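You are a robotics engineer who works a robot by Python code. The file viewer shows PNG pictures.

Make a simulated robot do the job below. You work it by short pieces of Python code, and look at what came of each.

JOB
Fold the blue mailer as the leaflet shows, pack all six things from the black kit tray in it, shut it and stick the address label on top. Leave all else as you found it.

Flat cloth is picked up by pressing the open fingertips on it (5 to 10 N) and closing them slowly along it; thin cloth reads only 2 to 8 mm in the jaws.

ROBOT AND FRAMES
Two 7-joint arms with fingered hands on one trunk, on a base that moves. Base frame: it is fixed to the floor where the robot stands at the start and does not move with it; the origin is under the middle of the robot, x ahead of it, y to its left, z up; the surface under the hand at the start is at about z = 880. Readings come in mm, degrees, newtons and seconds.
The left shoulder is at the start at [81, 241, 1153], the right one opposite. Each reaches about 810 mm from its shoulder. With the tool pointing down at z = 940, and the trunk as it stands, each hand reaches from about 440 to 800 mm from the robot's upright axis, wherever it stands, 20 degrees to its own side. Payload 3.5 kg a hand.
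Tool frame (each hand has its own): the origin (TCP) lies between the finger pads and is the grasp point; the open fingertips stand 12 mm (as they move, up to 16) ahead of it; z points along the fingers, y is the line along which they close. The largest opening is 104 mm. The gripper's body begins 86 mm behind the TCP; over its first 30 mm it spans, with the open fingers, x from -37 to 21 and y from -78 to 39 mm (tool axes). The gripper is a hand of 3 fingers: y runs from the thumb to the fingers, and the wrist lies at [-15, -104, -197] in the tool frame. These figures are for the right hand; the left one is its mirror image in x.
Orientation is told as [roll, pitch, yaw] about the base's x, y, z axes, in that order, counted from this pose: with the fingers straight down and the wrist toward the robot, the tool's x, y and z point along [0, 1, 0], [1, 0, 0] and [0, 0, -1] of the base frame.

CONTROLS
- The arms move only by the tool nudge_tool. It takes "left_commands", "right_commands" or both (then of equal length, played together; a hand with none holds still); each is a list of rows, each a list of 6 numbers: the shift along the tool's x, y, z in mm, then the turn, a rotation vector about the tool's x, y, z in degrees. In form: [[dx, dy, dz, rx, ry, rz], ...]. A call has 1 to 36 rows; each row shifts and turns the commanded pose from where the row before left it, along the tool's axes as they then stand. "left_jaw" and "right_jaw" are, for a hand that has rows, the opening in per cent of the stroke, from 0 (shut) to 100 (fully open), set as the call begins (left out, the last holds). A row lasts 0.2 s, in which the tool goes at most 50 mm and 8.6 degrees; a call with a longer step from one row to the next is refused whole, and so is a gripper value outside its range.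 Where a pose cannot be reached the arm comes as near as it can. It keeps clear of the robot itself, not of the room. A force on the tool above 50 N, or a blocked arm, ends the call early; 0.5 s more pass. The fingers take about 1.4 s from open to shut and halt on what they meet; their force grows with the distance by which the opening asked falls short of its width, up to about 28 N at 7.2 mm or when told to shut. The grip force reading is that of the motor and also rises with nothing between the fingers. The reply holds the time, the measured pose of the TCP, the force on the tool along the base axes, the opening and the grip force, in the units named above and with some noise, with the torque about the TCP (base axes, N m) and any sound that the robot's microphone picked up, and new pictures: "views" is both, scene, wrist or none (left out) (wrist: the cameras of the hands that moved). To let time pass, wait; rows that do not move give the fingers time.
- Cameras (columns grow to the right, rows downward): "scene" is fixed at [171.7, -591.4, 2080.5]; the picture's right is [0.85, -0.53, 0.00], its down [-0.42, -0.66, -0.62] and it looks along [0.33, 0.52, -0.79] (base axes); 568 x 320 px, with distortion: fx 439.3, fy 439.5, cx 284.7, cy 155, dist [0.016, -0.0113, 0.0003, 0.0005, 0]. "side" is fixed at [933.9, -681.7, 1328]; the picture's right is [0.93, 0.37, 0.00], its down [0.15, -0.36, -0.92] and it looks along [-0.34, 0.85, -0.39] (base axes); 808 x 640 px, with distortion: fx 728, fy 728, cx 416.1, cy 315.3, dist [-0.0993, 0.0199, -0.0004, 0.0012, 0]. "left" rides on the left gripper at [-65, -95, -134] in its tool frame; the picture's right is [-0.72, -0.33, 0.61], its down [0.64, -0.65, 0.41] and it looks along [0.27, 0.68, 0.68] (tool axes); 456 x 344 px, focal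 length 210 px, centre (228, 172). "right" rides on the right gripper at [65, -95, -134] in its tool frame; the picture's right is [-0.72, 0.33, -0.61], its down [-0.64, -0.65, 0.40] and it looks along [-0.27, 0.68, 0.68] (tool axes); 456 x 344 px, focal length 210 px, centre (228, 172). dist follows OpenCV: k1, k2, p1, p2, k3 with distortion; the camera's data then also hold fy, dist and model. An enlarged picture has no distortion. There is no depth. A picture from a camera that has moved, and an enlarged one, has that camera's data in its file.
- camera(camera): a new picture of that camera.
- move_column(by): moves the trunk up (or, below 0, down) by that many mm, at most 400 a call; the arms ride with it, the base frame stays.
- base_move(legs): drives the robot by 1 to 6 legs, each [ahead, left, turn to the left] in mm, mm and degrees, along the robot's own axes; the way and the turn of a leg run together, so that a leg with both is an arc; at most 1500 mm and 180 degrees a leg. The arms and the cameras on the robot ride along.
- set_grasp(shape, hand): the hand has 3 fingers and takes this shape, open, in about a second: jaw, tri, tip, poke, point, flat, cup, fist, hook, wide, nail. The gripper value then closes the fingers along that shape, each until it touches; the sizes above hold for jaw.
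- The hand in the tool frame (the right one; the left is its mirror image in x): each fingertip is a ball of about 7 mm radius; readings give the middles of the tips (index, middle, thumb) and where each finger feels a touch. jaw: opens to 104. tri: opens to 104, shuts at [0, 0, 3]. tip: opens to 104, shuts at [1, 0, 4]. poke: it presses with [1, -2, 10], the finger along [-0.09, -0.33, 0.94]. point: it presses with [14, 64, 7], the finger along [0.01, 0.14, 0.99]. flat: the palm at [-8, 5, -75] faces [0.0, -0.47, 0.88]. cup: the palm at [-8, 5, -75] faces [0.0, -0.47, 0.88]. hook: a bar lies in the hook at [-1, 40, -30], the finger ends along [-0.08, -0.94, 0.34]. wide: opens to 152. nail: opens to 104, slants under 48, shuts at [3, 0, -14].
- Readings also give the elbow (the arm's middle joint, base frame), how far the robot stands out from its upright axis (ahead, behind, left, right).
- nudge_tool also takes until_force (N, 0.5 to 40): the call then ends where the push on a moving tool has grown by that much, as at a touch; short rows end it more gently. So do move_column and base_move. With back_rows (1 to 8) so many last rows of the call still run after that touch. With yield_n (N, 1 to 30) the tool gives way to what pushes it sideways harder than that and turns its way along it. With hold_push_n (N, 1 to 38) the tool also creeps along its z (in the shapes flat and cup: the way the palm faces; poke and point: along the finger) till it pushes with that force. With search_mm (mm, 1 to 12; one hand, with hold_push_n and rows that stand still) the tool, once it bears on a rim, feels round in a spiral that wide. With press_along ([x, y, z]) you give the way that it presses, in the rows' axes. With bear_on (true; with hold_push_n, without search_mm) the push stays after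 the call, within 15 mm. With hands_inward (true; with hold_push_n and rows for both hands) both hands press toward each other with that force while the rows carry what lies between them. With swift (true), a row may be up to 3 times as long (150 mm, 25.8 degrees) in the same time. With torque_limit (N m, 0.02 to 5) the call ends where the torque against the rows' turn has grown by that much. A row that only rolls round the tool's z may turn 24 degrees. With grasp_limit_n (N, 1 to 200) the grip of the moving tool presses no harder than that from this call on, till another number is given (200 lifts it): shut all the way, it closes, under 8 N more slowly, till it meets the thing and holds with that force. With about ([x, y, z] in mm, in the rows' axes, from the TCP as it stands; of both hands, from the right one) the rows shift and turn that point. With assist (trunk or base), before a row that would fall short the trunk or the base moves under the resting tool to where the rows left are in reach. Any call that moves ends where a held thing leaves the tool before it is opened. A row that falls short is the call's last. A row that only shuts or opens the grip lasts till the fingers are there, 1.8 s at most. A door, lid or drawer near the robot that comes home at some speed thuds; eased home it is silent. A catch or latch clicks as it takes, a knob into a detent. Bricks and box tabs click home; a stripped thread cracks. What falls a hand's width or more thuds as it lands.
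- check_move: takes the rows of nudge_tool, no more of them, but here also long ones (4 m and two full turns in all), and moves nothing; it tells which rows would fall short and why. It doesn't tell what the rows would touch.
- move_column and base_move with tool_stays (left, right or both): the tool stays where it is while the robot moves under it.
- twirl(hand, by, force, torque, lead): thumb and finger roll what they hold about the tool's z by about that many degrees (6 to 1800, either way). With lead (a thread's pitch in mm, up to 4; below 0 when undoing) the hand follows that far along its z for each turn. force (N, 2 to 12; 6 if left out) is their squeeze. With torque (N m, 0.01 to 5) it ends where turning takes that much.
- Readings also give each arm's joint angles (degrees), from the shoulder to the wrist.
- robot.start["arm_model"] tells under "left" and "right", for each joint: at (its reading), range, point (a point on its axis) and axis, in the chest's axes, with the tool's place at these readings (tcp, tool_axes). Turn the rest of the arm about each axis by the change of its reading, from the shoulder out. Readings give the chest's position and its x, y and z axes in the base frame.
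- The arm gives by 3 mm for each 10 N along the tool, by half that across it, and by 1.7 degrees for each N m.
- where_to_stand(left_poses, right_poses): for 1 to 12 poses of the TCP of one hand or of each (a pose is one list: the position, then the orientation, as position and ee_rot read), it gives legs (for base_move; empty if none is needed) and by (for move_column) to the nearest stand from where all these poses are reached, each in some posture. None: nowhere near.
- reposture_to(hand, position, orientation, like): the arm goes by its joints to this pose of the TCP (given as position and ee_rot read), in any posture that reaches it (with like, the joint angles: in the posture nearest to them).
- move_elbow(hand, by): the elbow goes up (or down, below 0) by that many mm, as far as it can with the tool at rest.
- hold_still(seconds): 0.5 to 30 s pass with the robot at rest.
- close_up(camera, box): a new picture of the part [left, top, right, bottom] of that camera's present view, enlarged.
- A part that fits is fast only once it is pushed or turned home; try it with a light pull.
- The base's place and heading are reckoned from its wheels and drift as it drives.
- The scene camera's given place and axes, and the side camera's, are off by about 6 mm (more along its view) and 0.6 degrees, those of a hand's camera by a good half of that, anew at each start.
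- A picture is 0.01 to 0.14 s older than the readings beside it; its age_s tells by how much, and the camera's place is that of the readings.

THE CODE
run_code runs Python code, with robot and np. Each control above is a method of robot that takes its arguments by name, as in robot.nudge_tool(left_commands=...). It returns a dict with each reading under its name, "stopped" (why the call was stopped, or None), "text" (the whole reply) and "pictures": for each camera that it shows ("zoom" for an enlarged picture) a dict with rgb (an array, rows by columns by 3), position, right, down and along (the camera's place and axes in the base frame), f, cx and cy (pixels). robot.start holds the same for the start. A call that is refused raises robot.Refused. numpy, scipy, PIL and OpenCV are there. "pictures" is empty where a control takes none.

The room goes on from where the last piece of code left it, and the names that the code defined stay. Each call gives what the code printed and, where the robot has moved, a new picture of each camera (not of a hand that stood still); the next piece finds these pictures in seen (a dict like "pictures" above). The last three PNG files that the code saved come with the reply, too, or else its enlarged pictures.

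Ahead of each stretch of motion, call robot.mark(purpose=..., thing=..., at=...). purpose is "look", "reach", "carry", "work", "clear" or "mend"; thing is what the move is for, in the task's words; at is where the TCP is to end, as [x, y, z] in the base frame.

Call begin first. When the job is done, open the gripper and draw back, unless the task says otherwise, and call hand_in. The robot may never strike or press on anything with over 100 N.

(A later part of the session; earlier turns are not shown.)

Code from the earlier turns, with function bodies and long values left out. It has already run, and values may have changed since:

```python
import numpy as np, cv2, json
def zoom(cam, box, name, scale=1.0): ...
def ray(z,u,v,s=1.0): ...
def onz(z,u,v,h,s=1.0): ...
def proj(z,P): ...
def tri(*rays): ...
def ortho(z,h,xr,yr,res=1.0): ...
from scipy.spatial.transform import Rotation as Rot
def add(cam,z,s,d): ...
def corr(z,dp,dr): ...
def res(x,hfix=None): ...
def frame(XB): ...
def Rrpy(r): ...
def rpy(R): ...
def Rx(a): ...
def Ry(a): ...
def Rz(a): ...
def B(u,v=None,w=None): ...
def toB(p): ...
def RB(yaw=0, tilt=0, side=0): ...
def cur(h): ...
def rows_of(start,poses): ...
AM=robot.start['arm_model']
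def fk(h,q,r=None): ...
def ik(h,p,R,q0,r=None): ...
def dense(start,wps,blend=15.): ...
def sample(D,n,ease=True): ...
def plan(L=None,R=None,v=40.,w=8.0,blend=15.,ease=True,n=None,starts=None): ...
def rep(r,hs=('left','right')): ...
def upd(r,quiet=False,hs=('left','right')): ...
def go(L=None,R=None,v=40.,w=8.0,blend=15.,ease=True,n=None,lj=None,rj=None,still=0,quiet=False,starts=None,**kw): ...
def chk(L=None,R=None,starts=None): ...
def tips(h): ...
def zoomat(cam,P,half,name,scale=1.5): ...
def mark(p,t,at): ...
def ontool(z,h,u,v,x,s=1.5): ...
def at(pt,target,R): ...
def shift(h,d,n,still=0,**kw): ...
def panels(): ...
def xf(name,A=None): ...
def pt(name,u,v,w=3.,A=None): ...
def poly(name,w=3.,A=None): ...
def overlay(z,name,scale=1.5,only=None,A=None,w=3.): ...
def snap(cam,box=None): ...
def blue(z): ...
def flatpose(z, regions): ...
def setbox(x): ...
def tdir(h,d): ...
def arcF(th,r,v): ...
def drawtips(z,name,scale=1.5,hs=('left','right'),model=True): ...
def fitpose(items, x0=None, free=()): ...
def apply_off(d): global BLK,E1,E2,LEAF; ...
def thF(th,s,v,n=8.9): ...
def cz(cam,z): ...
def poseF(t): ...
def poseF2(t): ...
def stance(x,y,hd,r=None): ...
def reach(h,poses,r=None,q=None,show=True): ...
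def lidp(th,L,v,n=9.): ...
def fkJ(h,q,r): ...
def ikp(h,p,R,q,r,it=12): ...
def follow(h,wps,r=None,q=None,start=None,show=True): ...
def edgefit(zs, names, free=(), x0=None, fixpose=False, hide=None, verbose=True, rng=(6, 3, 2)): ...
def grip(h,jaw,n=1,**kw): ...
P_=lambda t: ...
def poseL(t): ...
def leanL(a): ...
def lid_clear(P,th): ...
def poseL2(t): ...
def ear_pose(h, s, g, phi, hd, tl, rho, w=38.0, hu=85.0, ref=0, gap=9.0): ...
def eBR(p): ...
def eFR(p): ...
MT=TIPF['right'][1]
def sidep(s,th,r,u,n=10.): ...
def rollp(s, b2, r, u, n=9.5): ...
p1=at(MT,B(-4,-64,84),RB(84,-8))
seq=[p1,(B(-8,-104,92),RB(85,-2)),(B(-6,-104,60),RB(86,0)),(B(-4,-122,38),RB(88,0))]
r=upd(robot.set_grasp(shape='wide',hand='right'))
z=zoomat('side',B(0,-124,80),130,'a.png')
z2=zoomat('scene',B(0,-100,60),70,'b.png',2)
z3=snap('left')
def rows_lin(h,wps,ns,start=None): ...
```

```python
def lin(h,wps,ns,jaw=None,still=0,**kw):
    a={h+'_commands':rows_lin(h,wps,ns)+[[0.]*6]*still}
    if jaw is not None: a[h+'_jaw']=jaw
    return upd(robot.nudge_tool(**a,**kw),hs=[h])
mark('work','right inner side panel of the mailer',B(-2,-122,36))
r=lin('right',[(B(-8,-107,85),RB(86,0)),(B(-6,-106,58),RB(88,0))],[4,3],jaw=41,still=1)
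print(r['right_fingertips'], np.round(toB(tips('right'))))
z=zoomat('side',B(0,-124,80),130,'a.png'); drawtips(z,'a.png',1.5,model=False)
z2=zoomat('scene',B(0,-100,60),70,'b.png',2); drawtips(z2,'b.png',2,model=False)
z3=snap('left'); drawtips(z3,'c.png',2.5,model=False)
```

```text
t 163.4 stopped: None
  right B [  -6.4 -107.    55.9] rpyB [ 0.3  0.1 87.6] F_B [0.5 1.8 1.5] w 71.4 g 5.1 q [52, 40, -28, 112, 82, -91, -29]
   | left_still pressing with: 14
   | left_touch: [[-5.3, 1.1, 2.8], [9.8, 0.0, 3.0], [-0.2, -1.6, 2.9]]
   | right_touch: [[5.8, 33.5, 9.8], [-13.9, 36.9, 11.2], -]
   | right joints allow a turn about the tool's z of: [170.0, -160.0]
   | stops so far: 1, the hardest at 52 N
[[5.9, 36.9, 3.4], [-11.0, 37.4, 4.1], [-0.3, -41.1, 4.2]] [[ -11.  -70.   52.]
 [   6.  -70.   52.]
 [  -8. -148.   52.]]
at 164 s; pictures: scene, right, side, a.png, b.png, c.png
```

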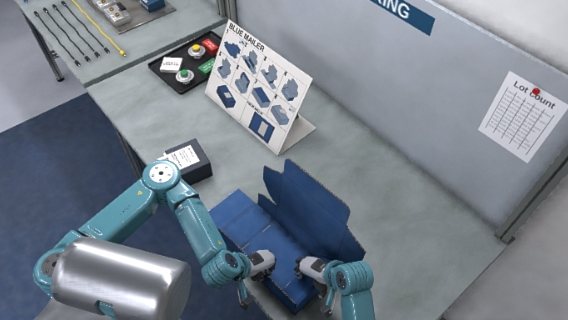

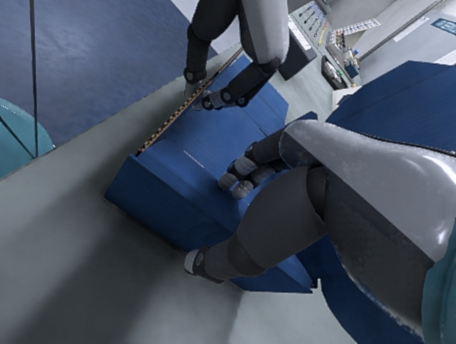

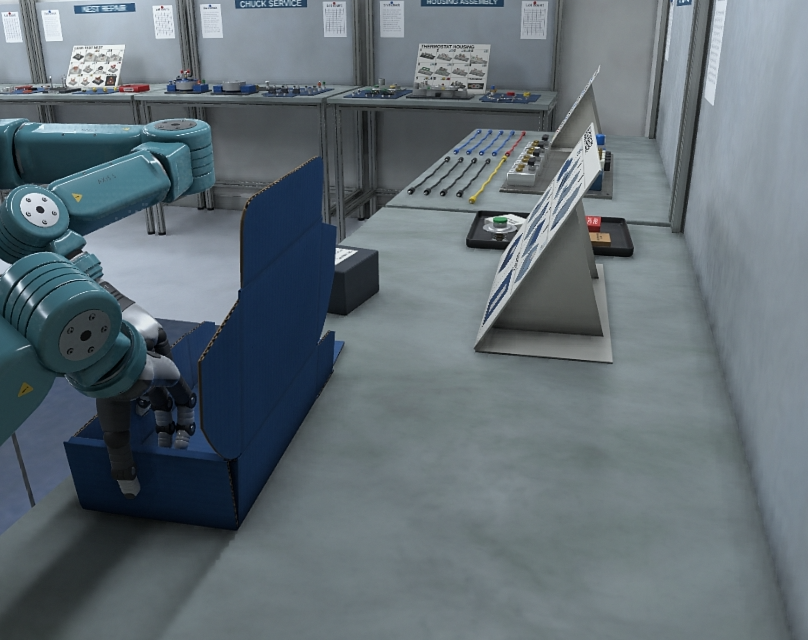

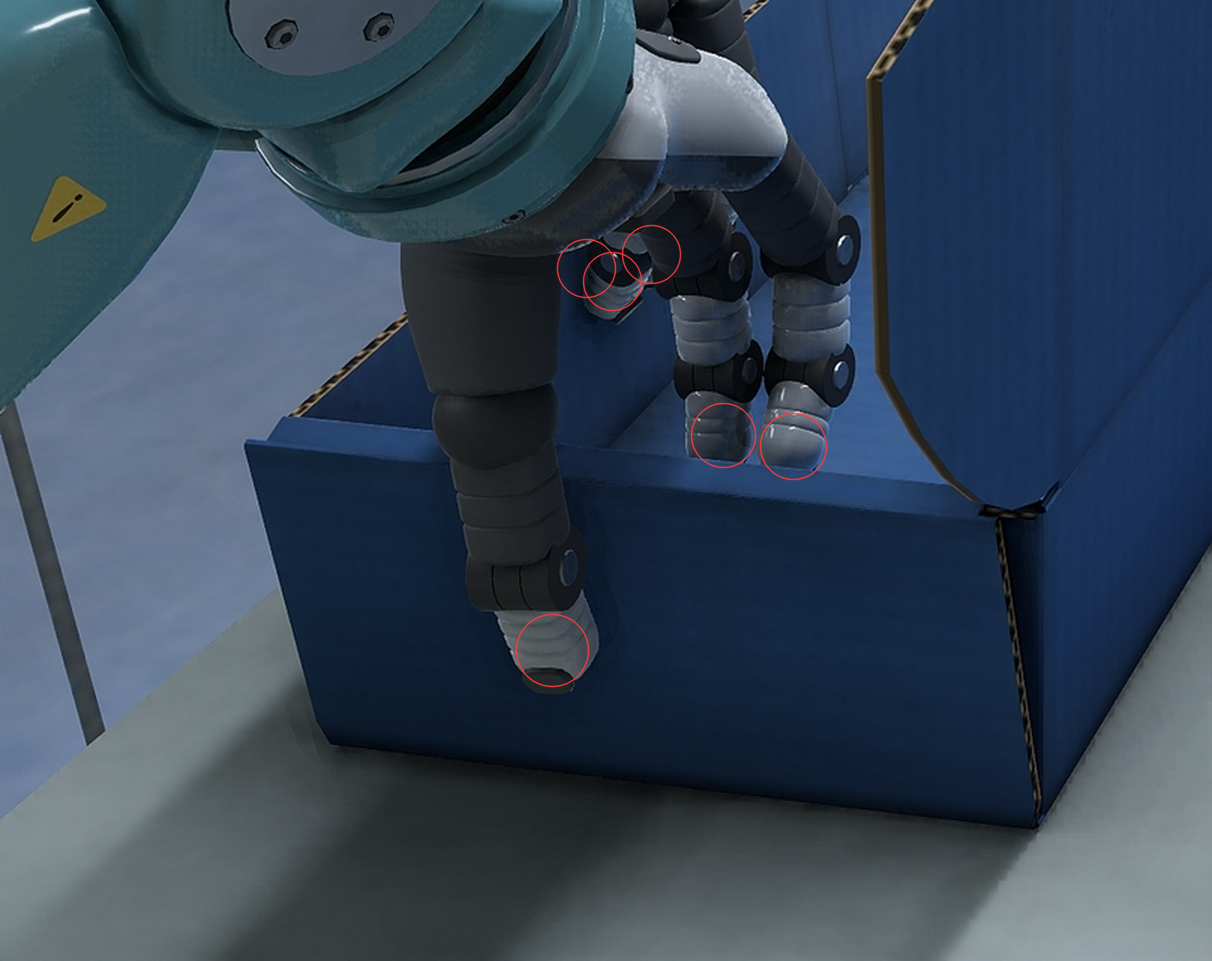

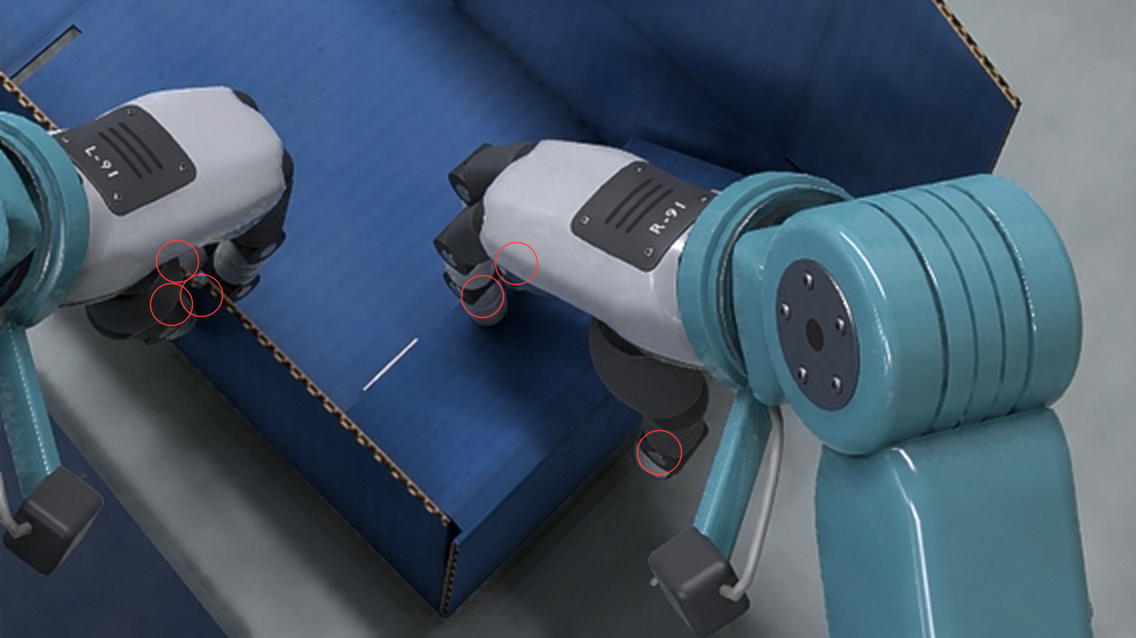

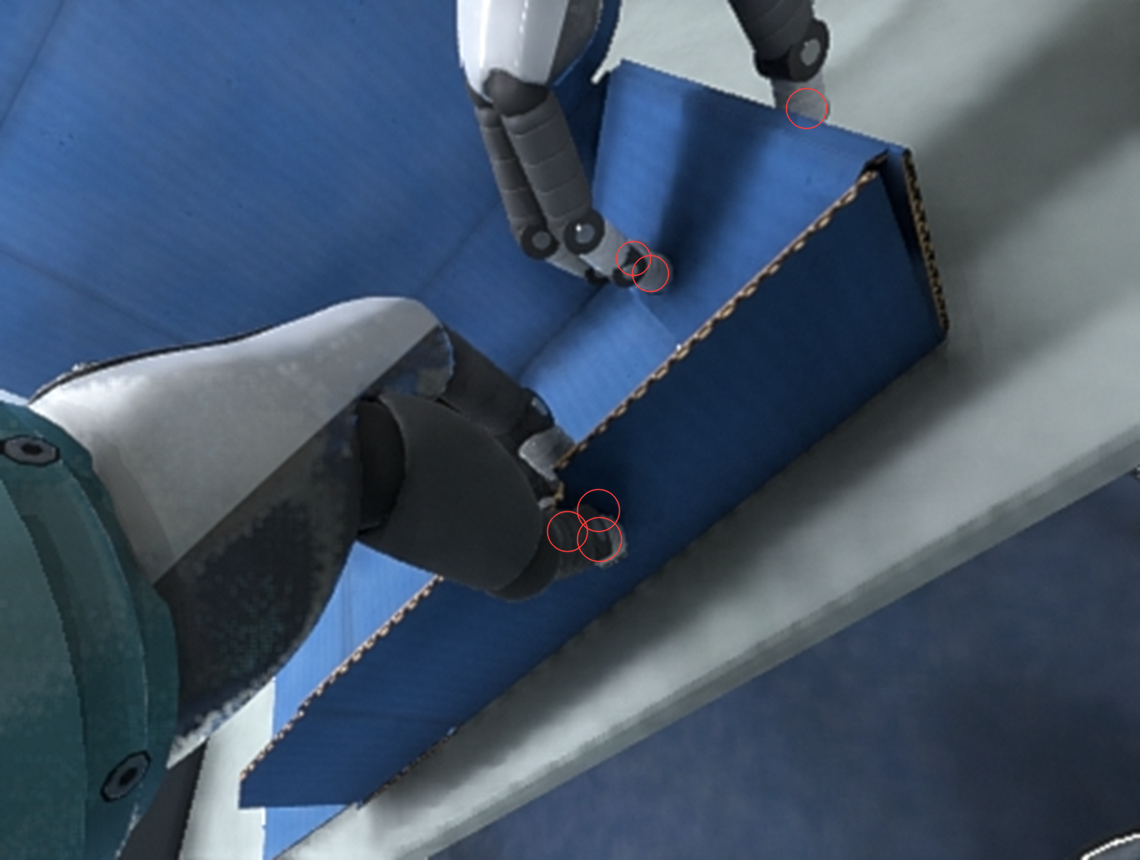

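```python
r=lin('right',[(B(-4,-111,42),RB(89,0))],[2],jaw=22)
print(r['right_fingertips'], np.round(toB(tips('right'))))
r=lin('right',[(B(-3,-121.5,37),RB(90,0))],[2],jaw=0,still=3)
print(r['right_fingertips'], np.round(toB(tips('right'))))
print(r['text'])
z=zoomat('side',B(0,-124,60),130,'a.png'); drawtips(z,'a.png',1.5,model=False)
z2=zoomat('scene',B(0,-100,60),70,'b.png',2); drawtips(z2,'b.png',2,model=False)
z3=snap('left'); drawtips(z3,'c.png',2.5,model=False)
```

```text
t 164.5 stopped: None
  right B [  -4.2 -109.9   42.1] rpyB [-0.3  0.3 89.1] F_B [-0.   2.2  1.1] w 48.1 g 5.5 q [50, 40, -29, 110, 82, -90, -33]
   | left_still pressing with: 14
   | left_touch: [[-6.5, 0.5, 2.8], [10.4, -0.2, 3.1], [0.1, -2.2, 3.2]]
   | right_touch: [[5.8, 28.3, 6.6], -, -]
   | right joints allow a turn about the tool's z of: [90.0, -160.0]
   | stops so far: 1, the hardest at 52 N
[[6.2, 31.8, 4.9], [-10.3, 32.8, 4.3], [-0.7, -28.8, 3.2]] [[ -10.  -78.   37.]
 [   7.  -77.   38.]
 [  -4. -139.   39.]]
t 165.9 stopped: stopped in row 3 (right hand): the held thing left the tool; the commanded pose is now the measured one
  right B [  -3.9 -118.2   36.3] rpyB [ 0.   0.2 89.6] F_B [ 0.1  2.2 -1. ] w 32.8 g 8.5 q [49, 41, -28, 110, 83, -90, -35]
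   | left_still pressing with: 14
   | left_touch: [[-6.3, 1.0, 3.4], [9.7, 0.3, 3.6], [-0.2, -3.0, 3.7]]
   | right_touch: [[5.8, 17.1, 5.4], [-11.4, 16.8, 4.8], -]
   | right joints allow a turn about the tool's z of: [90.0, -160.0]
   | stops so far: 1, the hardest at 52 N
   | stopped in row 3 (right hand): the held thing left the tool; the commanded pose is now the measured one
[[5.6, 21.5, 3.9], [-11.4, 23.2, 3.5], [1.3, -17.5, 1.1]] [[  -9.  -97.   32.]
 [   8.  -95.   33.]
 [  -5. -136.   35.]]
time: 165.9
left_position: [393.2, -161.7, 929.2]
left_ee_rot: [1.1, -1.5, 10.2]
left_contact_force: [-2.1, 1.4, 14.9]
left_still pressing with: 14
left_moment: [-0.02, 0.04, 0.01]
left_gripper_width: 0.1
left_grasp_force: 27.7
left_shape: wide
left_fingertips: [[-4.7, 2.9, 2.6], [10.0, 5.0, 3.3], [-0.4, -6.6, 2.4]]
left_touch: [[-6.3, 1.0, 3.4], [9.7, 0.3, 3.6], [-0.2, -3.0, 3.7]]
left_joint angles: [98.3, 6.3, -95.2, 120.0, 48.8, -95.6, 101.8]
left_elbow: [268.6, 106.9, 1141.8]
right_position: [493.2, -264.1, 916.3]
right_ee_rot: [0.0, 0.2, 102.2]
right_contact_force: [-0.4, 2.2, -1.0]
right_moment: [0.0, 0.0, -0.01]
right_gripper_width: 32.8
right_grasp_force: 8.5
right_shape: wide
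right_fingertips: [[5.6, 21.5, 3.9], [-11.4, 23.2, 3.5], [1.3, -17.5, 1.1]]
right_touch: [[5.8, 17.1, 5.4], [-11.4, 16.8, 4.8], -]
right_joint angles: [49.2, 41.2, -28.2, 109.5, 82.8, -90.1, -34.8]
right_elbow: [389.1, -571.7, 991.6]
right joints allow a turn about the tool's z of: [90.0, -160.0]
trunk travel left (down, up): [-252.0, 502.0]
robot x, y, heading: [-1.9, -258.8, 21.5]
stands out: [513.0, 240.0, 310.0, 506.0]
chest position: [56.3, -237.4, 1158.6]
chest axes: [[0.9179, 0.3596, -0.1679], [-0.3648, 0.9311, -0.0005], [0.1562, 0.0617, 0.9858]]
stops so far: 1, the hardest at 52 N
stopped in row 3 (right hand): the held thing left the tool; the commanded pose is now the measured one
at 166 s; pictures: scene, right, side, a.png, b.png, c.png
```

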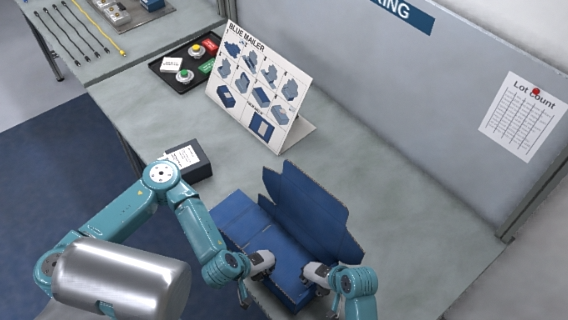

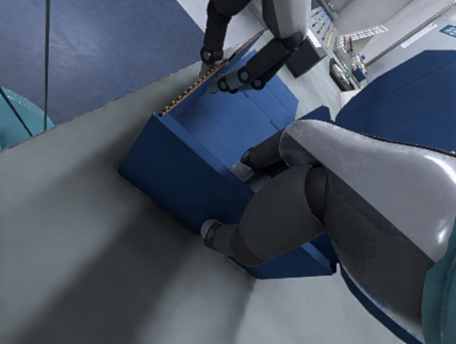

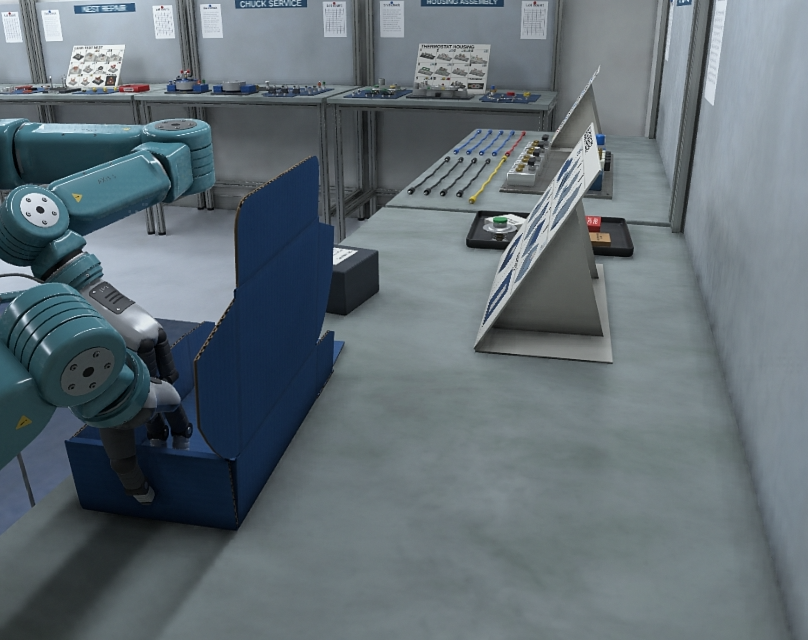

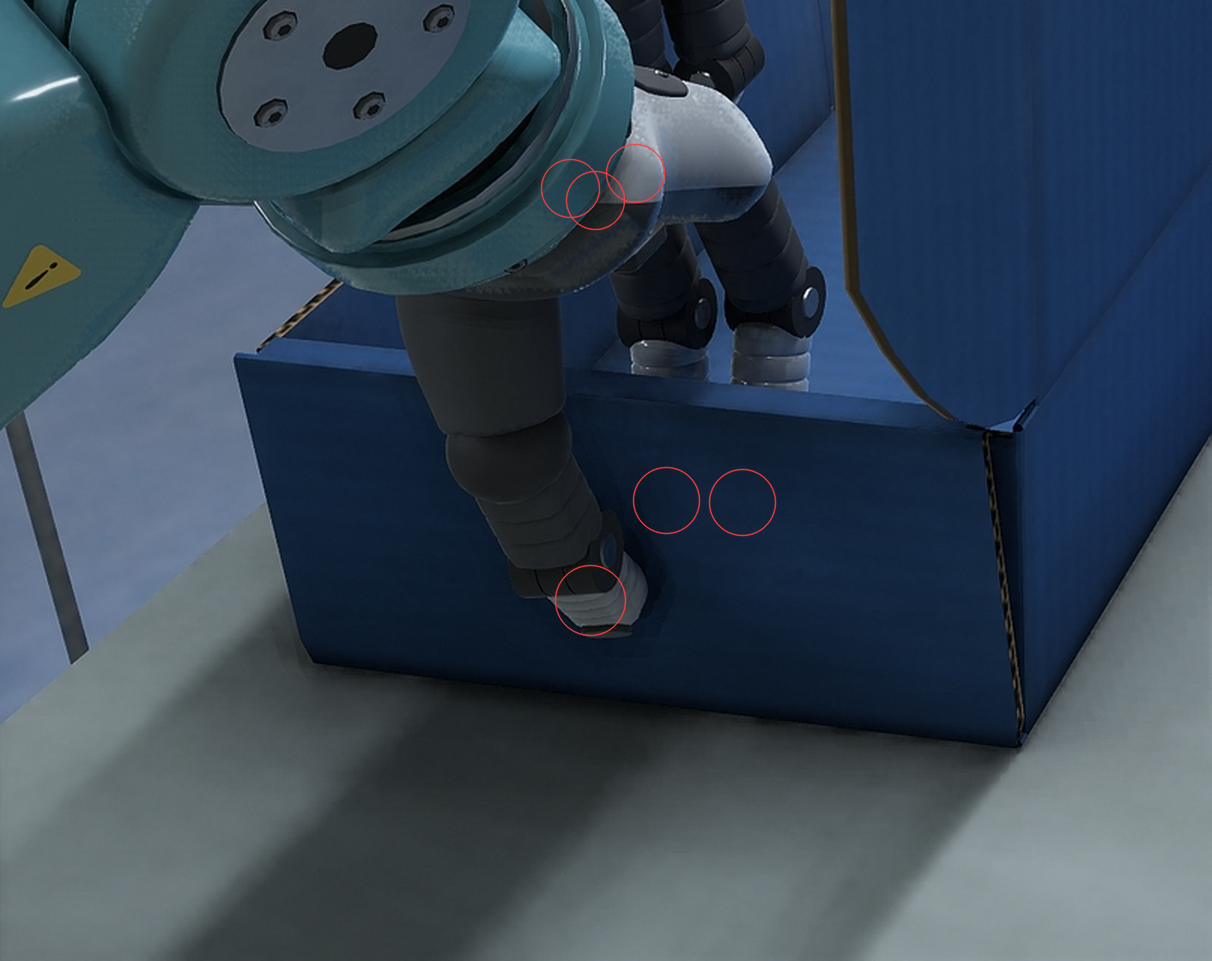

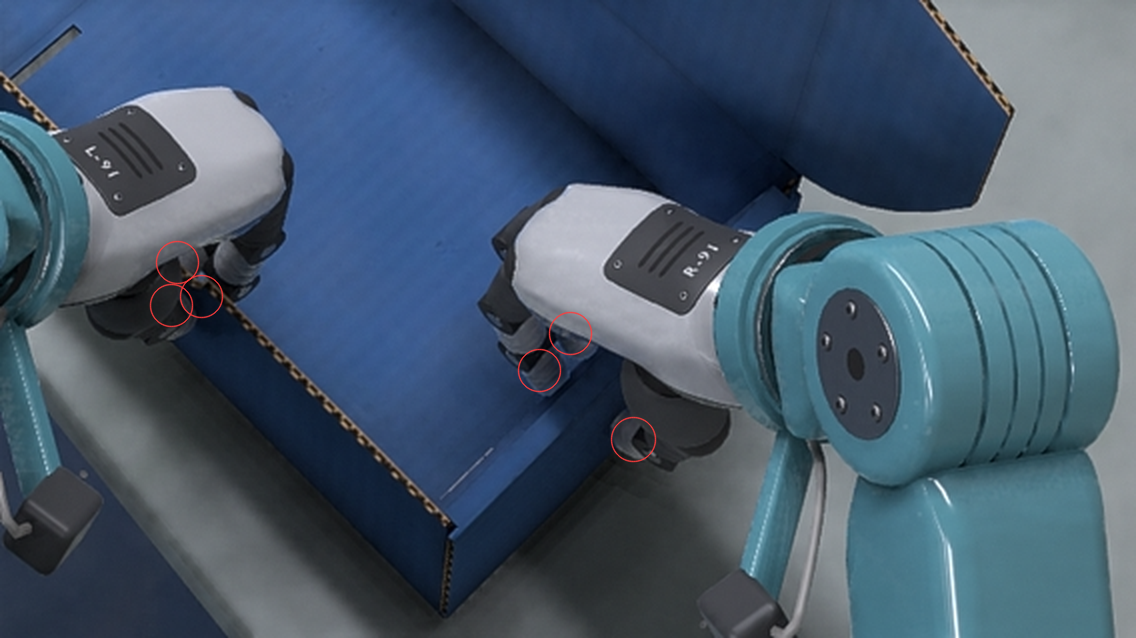

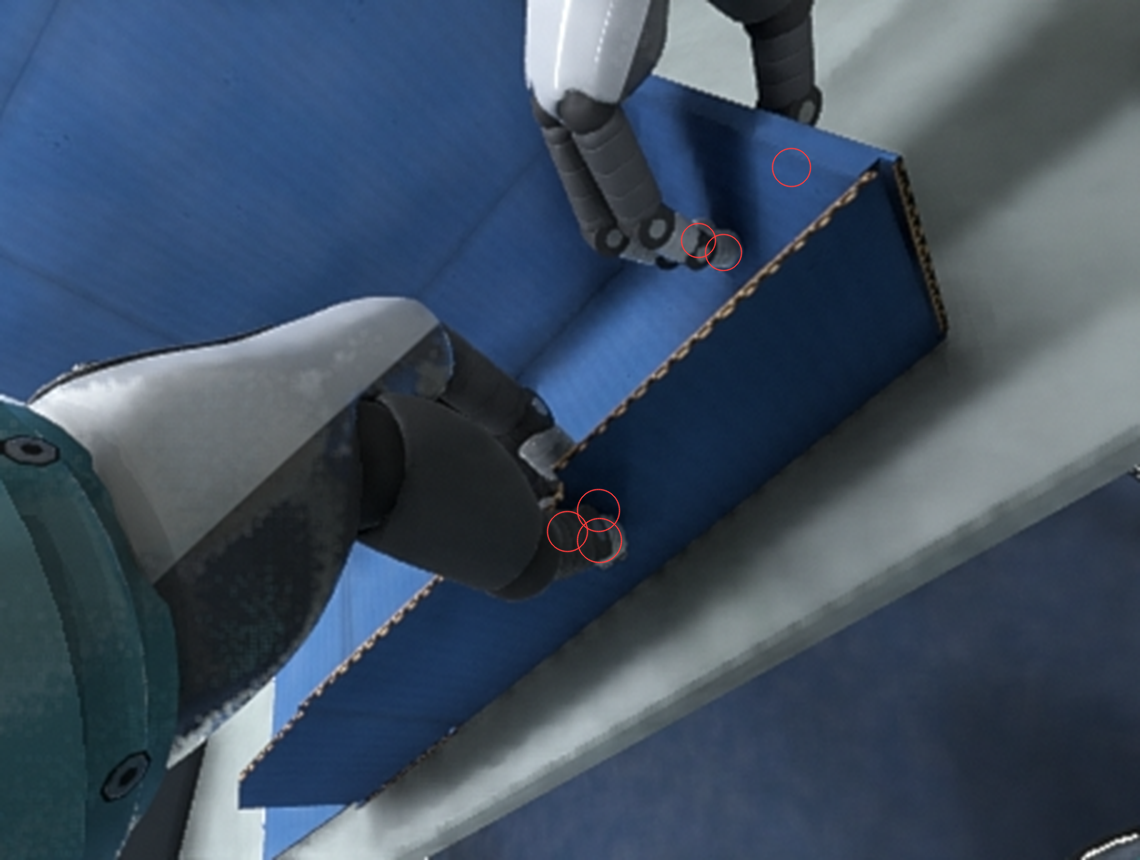

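```python
r=lin('right',[(B(-3,-121,36),RB(90,0))],[1],jaw=0,still=4,grasp_limit_n=25)
print(r['right_fingertips'], np.round(toB(tips('right'))))
print([l for l in r['text'].split('\n') if 'sound' in l or 'click' in l or 'hear' in l])
z=zoomat('side',B(0,-124,60),130,'a.png'); drawtips(z,'a.png',1.5,model=False)
z2=zoomat('scene',B(0,-100,60),70,'b.png',2); drawtips(z2,'b.png',2,model=False)
z3=snap('left'); drawtips(z3,'c.png',2.5,model=False)
```

```text
t 167.7 stopped: None
  right B [  -1.5 -122.4   37. ] rpyB [ 0.   0.  90.1] F_B [-1.  -0.2 -0.6] w 19.2 g 23.1 q [49, 42, -28, 109, 83, -90, -36]
   | left_mean force: [0.36, -1.84, 13.78]
   | left_still pressing with: 14
   | left_touch: [[-6.3, 1.2, 3.7], [9.4, 0.0, 2.8], [-0.5, -2.5, 3.2]]
   | right_mean force: [-1.48, 2.56, 0.34]
   | right_touch: [[6.6, 10.5, 4.0], [-10.1, 9.8, 3.5], [1.4, -5.6, 1.2]]
   | right joints allow a turn about the tool's z of: [170.0, -160.0]
   | stops so far: 1, the hardest at 52 N
[[6.2, 15.0, 2.8], [-10.6, 14.9, 2.2], [1.1, -11.2, 0.8]] [[  -8. -107.   34.]
 [   9. -108.   35.]
 [  -3. -134.   36.]]
[]
at 168 s; pictures: scene, right, side, a.png, b.png, c.png
```

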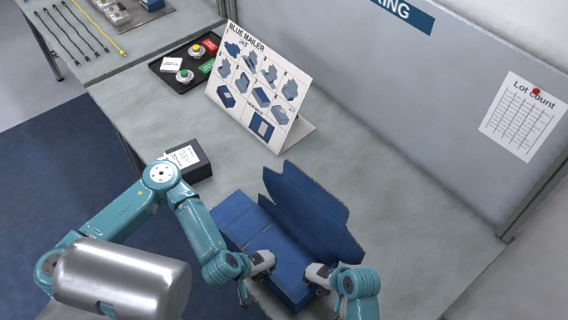

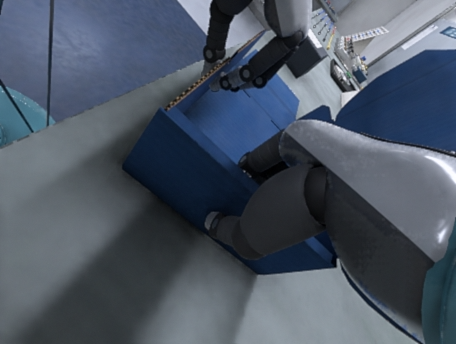

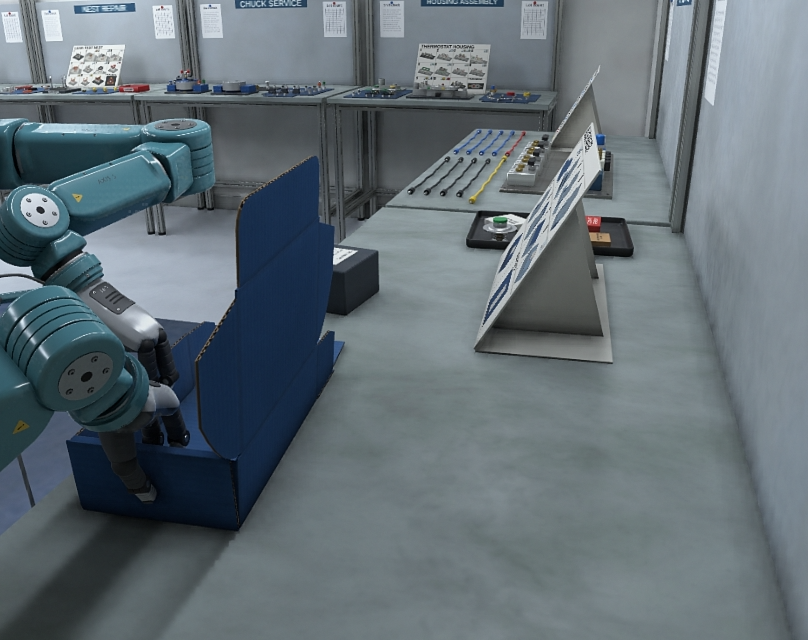

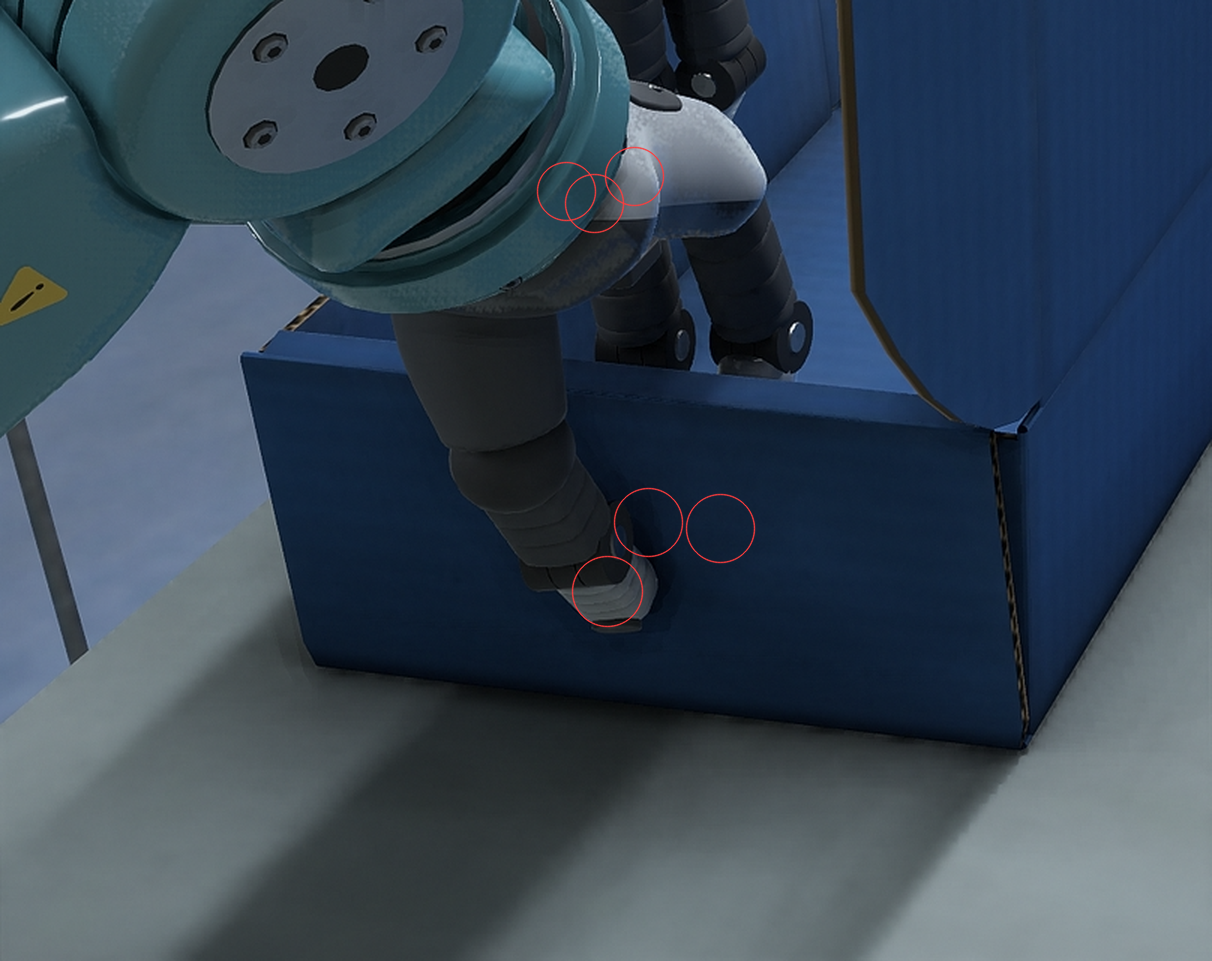

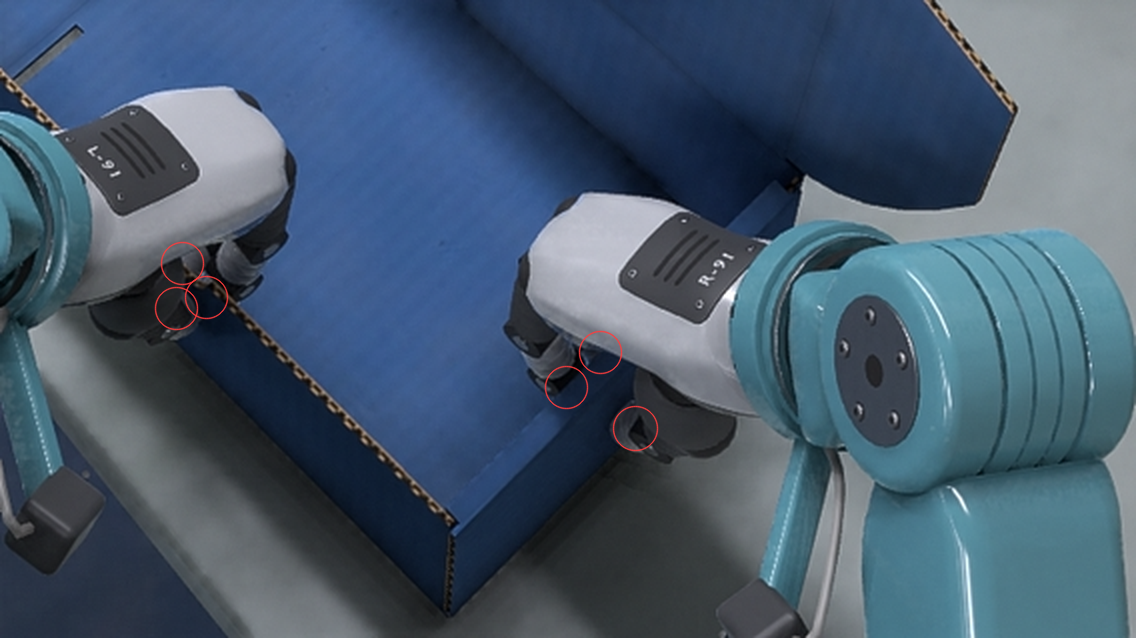

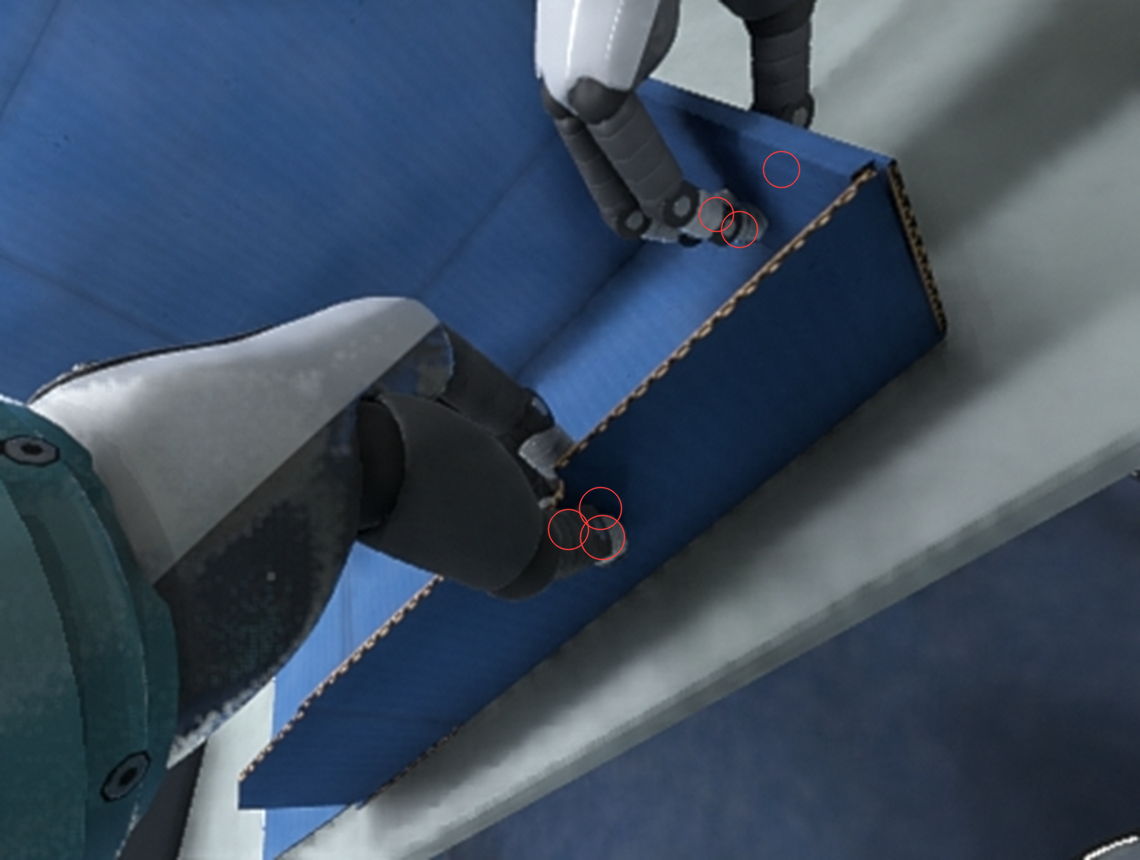

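```python
print(r['text'])
z3=zoomat('left',B(0,-118,30),60,'c.png',2)
z4=zoomat('right',B(-50,-118,50),70,'a.png',2)
z2=zoomat('scene',B(-30,-120,40),45,'b.png',2)
```

```text
time: 167.7
left_position: [394.3, -163.1, 929.4]
left_ee_rot: [0.9, -1.6, 10.1]
left_contact_force: [-0.3, -1.1, 14.3]
left_mean force: [0.36, -1.84, 13.78]
left_still pressing with: 14
left_moment: [-0.01, 0.02, 0.02]
left_gripper_width: 0.1
left_grasp_force: 27.6
left_shape: wide
left_fingertips: [[-4.7, 2.9, 2.6], [10.0, 5.0, 3.3], [-1.1, -7.1, 2.1]]
left_touch: [[-6.3, 1.2, 3.7], [9.4, 0.0, 2.8], [-0.5, -2.5, 3.2]]
left_joint angles: [98.3, 6.3, -95.2, 119.9, 48.6, -95.5, 101.7]
left_elbow: [270.8, 108.5, 1142.8]
right_position: [496.5, -267.7, 917.0]
right_ee_rot: [0.0, 0.0, 102.7]
right_contact_force: [-0.9, -0.4, -0.6]
right_mean force: [-1.48, 2.56, 0.34]
right_moment: [0.05, 0.01, -0.03]
right_gripper_width: 19.2
right_grasp_force: 23.1
right_shape: wide
right_fingertips: [[6.2, 15.0, 2.8], [-10.6, 14.9, 2.2], [1.1, -11.2, 0.8]]
right_touch: [[6.6, 10.5, 4.0], [-10.1, 9.8, 3.5], [1.4, -5.6, 1.2]]
right_joint angles: [49.0, 41.6, -27.9, 109.1, 83.4, -90.2, -35.8]
right_elbow: [389.6, -571.4, 990.7]
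right joints allow a turn about the tool's z of: [170.0, -160.0]
trunk travel left (down, up): [-252.0, 502.0]
robot x, y, heading: [-1.9, -258.9, 21.5]
stands out: [513.0, 240.0, 309.0, 508.0]
chest position: [56.7, -238.4, 1158.5]
chest axes: [[0.9179, 0.3595, -0.1679], [-0.3647, 0.9311, 0.0], [0.1564, 0.0612, 0.9858]]
stops so far: 1, the hardest at 52 N
at 168 s; pictures: c.png, a.png, b.png
```

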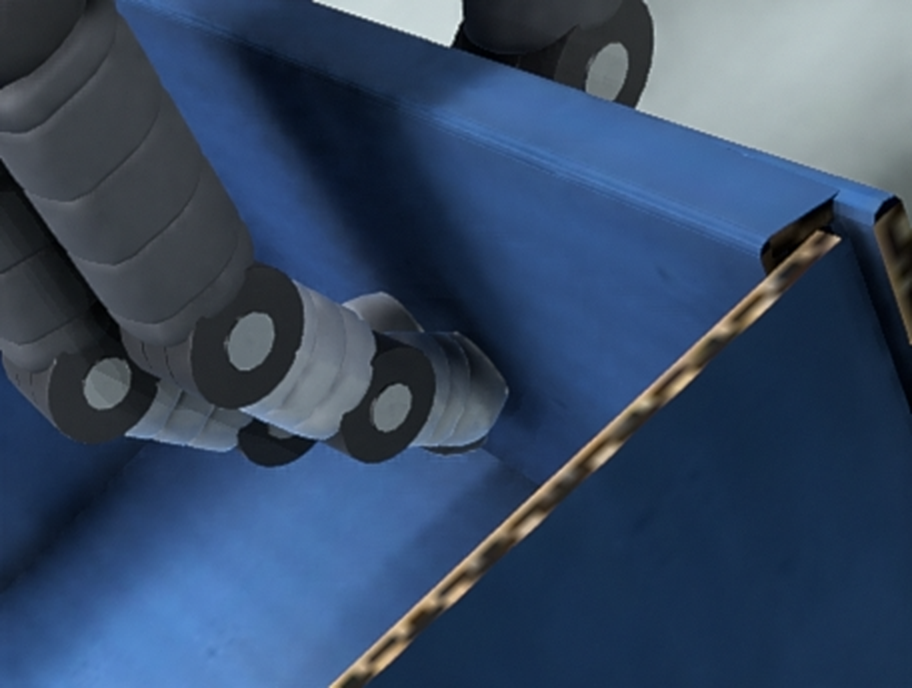

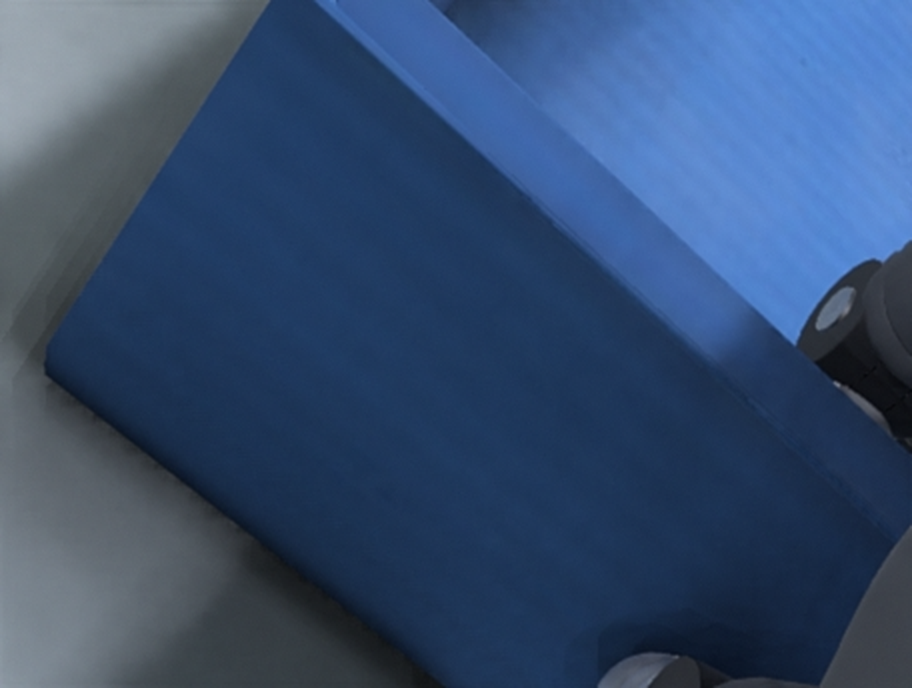

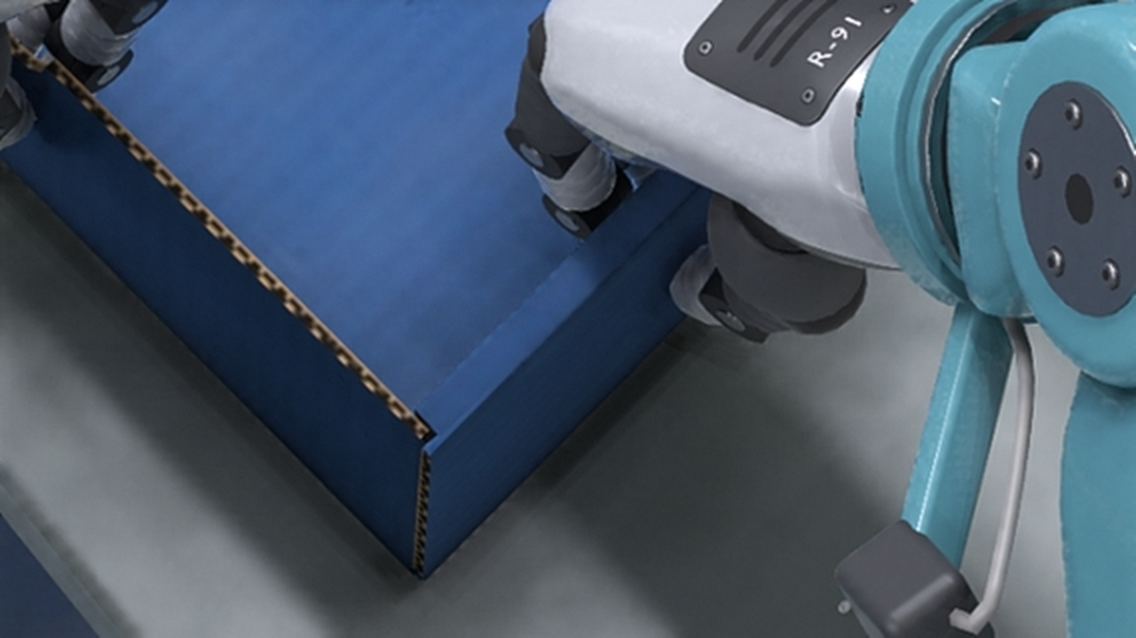

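```python
def snd(r): 
    s=[l for l in r['text'].split('\n') if any(k in l.lower() for k in('sound','click','hear','thud','microph'))]
    print('SOUND',s)
r=upd(robot.nudge_tool(right_commands=[[0.]*6]*4,right_jaw=0,grasp_limit_n=200),hs=['right'])
print(r['right_fingertips'], np.round(toB(tips('right')),1)); snd(r)
```

```text
t 169.0 stopped: None
  right B [  -3.3 -123.7   36.2] rpyB [ 0.1  0.1 90.2] F_B [-2.6 -2.9  1. ] w 9.7 g 27.7 q [49, 42, -28, 109, 84, -90, -36]
   | left_mean force: [0.06, 0.38, 14.31]
   | left_still pressing with: 14
   | left_touch: [[-7.1, 1.3, 3.3], [9.7, -0.7, 2.9], [-0.4, -2.2, 1.9]]
   | right_mean force: [-0.82, -3.01, 0.14]
   | right_touch: [[1.7, 6.1, 2.5], [-9.8, 5.5, 2.3], [0.3, -4.3, 0.1]]
   | right joints allow a turn about the tool's z of: [170.0, -160.0]
   | stops so far: 1, the hardest at 52 N
[[2.1, 9.5, 2.8], [-10.5, 10.3, 1.4], [0.4, -8.1, 0.8]] [[  -5.4 -114.2   33.4]
 [   7.2 -113.3   34.8]
 [  -3.7 -131.8   35.4]]
SOUND []
at 169 s; pictures: scene, right, side
```

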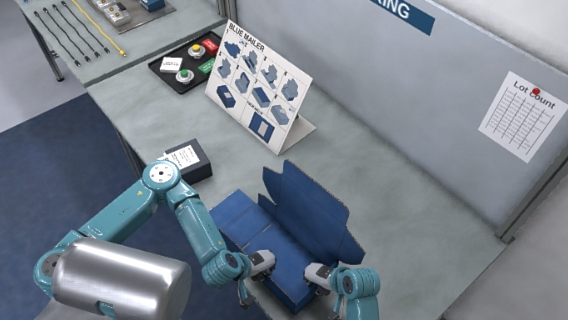

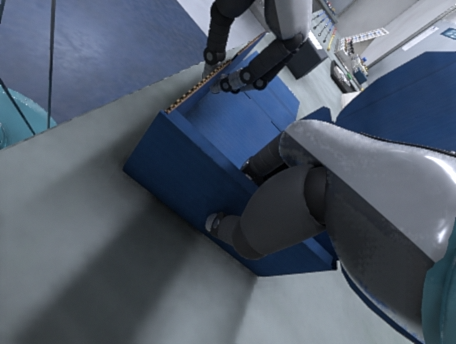

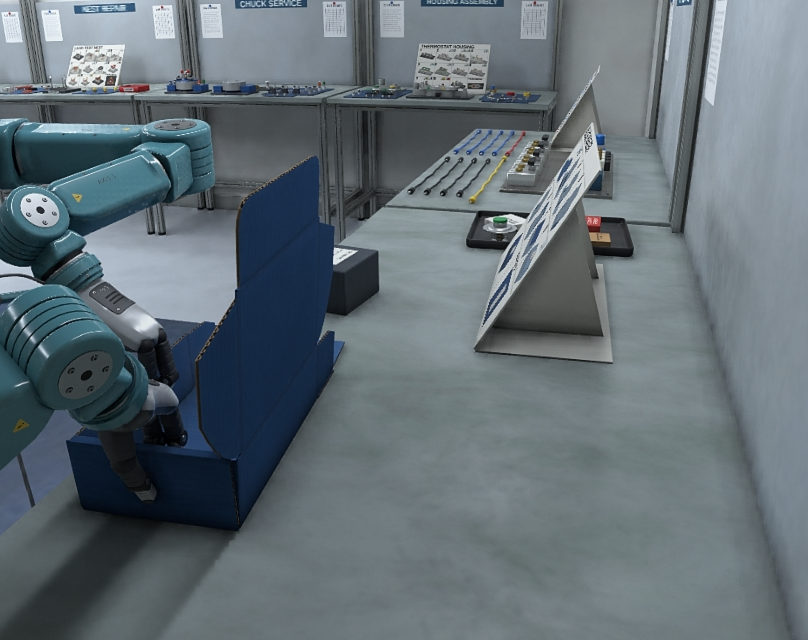

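```python
print(r['text']); print([k for k in r.keys()])
z3=zoomat('left',B(0,-118,30),60,'c.png',2)
z4=zoomat('side',B(0,-124,40),110,'a.png',1.5)
z2=zoomat('scene',B(-30,-120,40),45,'b.png',2)
```

```text
time: 169.0
left_position: [394.2, -162.6, 929.4]
left_ee_rot: [1.2, -1.7, 10.2]
left_contact_force: [1.1, -0.1, 14.7]
left_mean force: [0.06, 0.38, 14.31]
left_still pressing with: 14
left_moment: [-0.01, 0.01, 0.04]
left_gripper_width: 0.1
left_grasp_force: 27.8
left_shape: wide
left_fingertips: [[-4.7, 2.9, 2.6], [10.0, 5.0, 3.3], [-1.1, -7.1, 2.1]]
left_touch: [[-7.1, 1.3, 3.3], [9.7, -0.7, 2.9], [-0.4, -2.2, 1.9]]
left_joint angles: [98.3, 6.4, -95.3, 120.0, 48.6, -95.5, 101.7]
left_elbow: [270.8, 108.5, 1142.8]
right_position: [495.0, -269.3, 916.2]
right_ee_rot: [0.1, 0.1, 102.8]
right_contact_force: [-1.9, -3.4, 1.0]
right_mean force: [-0.82, -3.01, 0.14]
right_moment: [0.01, 0.03, 0.07]
right_gripper_width: 9.7
right_grasp_force: 27.7
right_shape: wide
right_fingertips: [[2.1, 9.5, 2.8], [-10.5, 10.3, 1.4], [0.4, -8.1, 0.8]]
right_touch: [[1.7, 6.1, 2.5], [-9.8, 5.5, 2.3], [0.3, -4.3, 0.1]]
right_joint angles: [49.1, 41.6, -27.9, 109.1, 83.6, -90.4, -35.9]
right_elbow: [389.6, -571.4, 990.7]
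right joints allow a turn about the tool's z of: [170.0, -160.0]
trunk travel left (down, up): [-252.0, 502.0]
robot x, y, heading: [-1.9, -258.8, 21.5]
stands out: [513.0, 240.0, 310.0, 508.0]
chest position: [56.6, -238.5, 1158.5]
chest axes: [[0.9179, 0.3596, -0.1677], [-0.3648, 0.9311, 0.0002], [0.1562, 0.061, 0.9858]]
stops so far: 1, the hardest at 52 N
['stopped', 'text', 'time', 'left_position', 'left_ee_rot', 'left_contact_force', 'left_mean force', 'left_still pressing with', 'left_moment', 'left_gripper_width', 'left_grasp_force', 'left_shape', 'left_fingertips', 'left_touch', 'left_joint angles', 'left_elbow', 'right_position', 'right_ee_rot', 'right_contact_force', 'right_mean force', 'right_moment', 'right_gripper_width', 'right_grasp_force', 'right_shape', 'right_fingertips', 'right_touch', 'right_joint angles', 'right_elbow', "right joints allow a turn about the tool's z of", 'trunk travel left (down, up)', 'robot x, y, heading', 'stands out', 'chest position', 'chest axes', 'stops so far', 'pictures']
at 169 s; pictures: c.png, a.png, b.png
```

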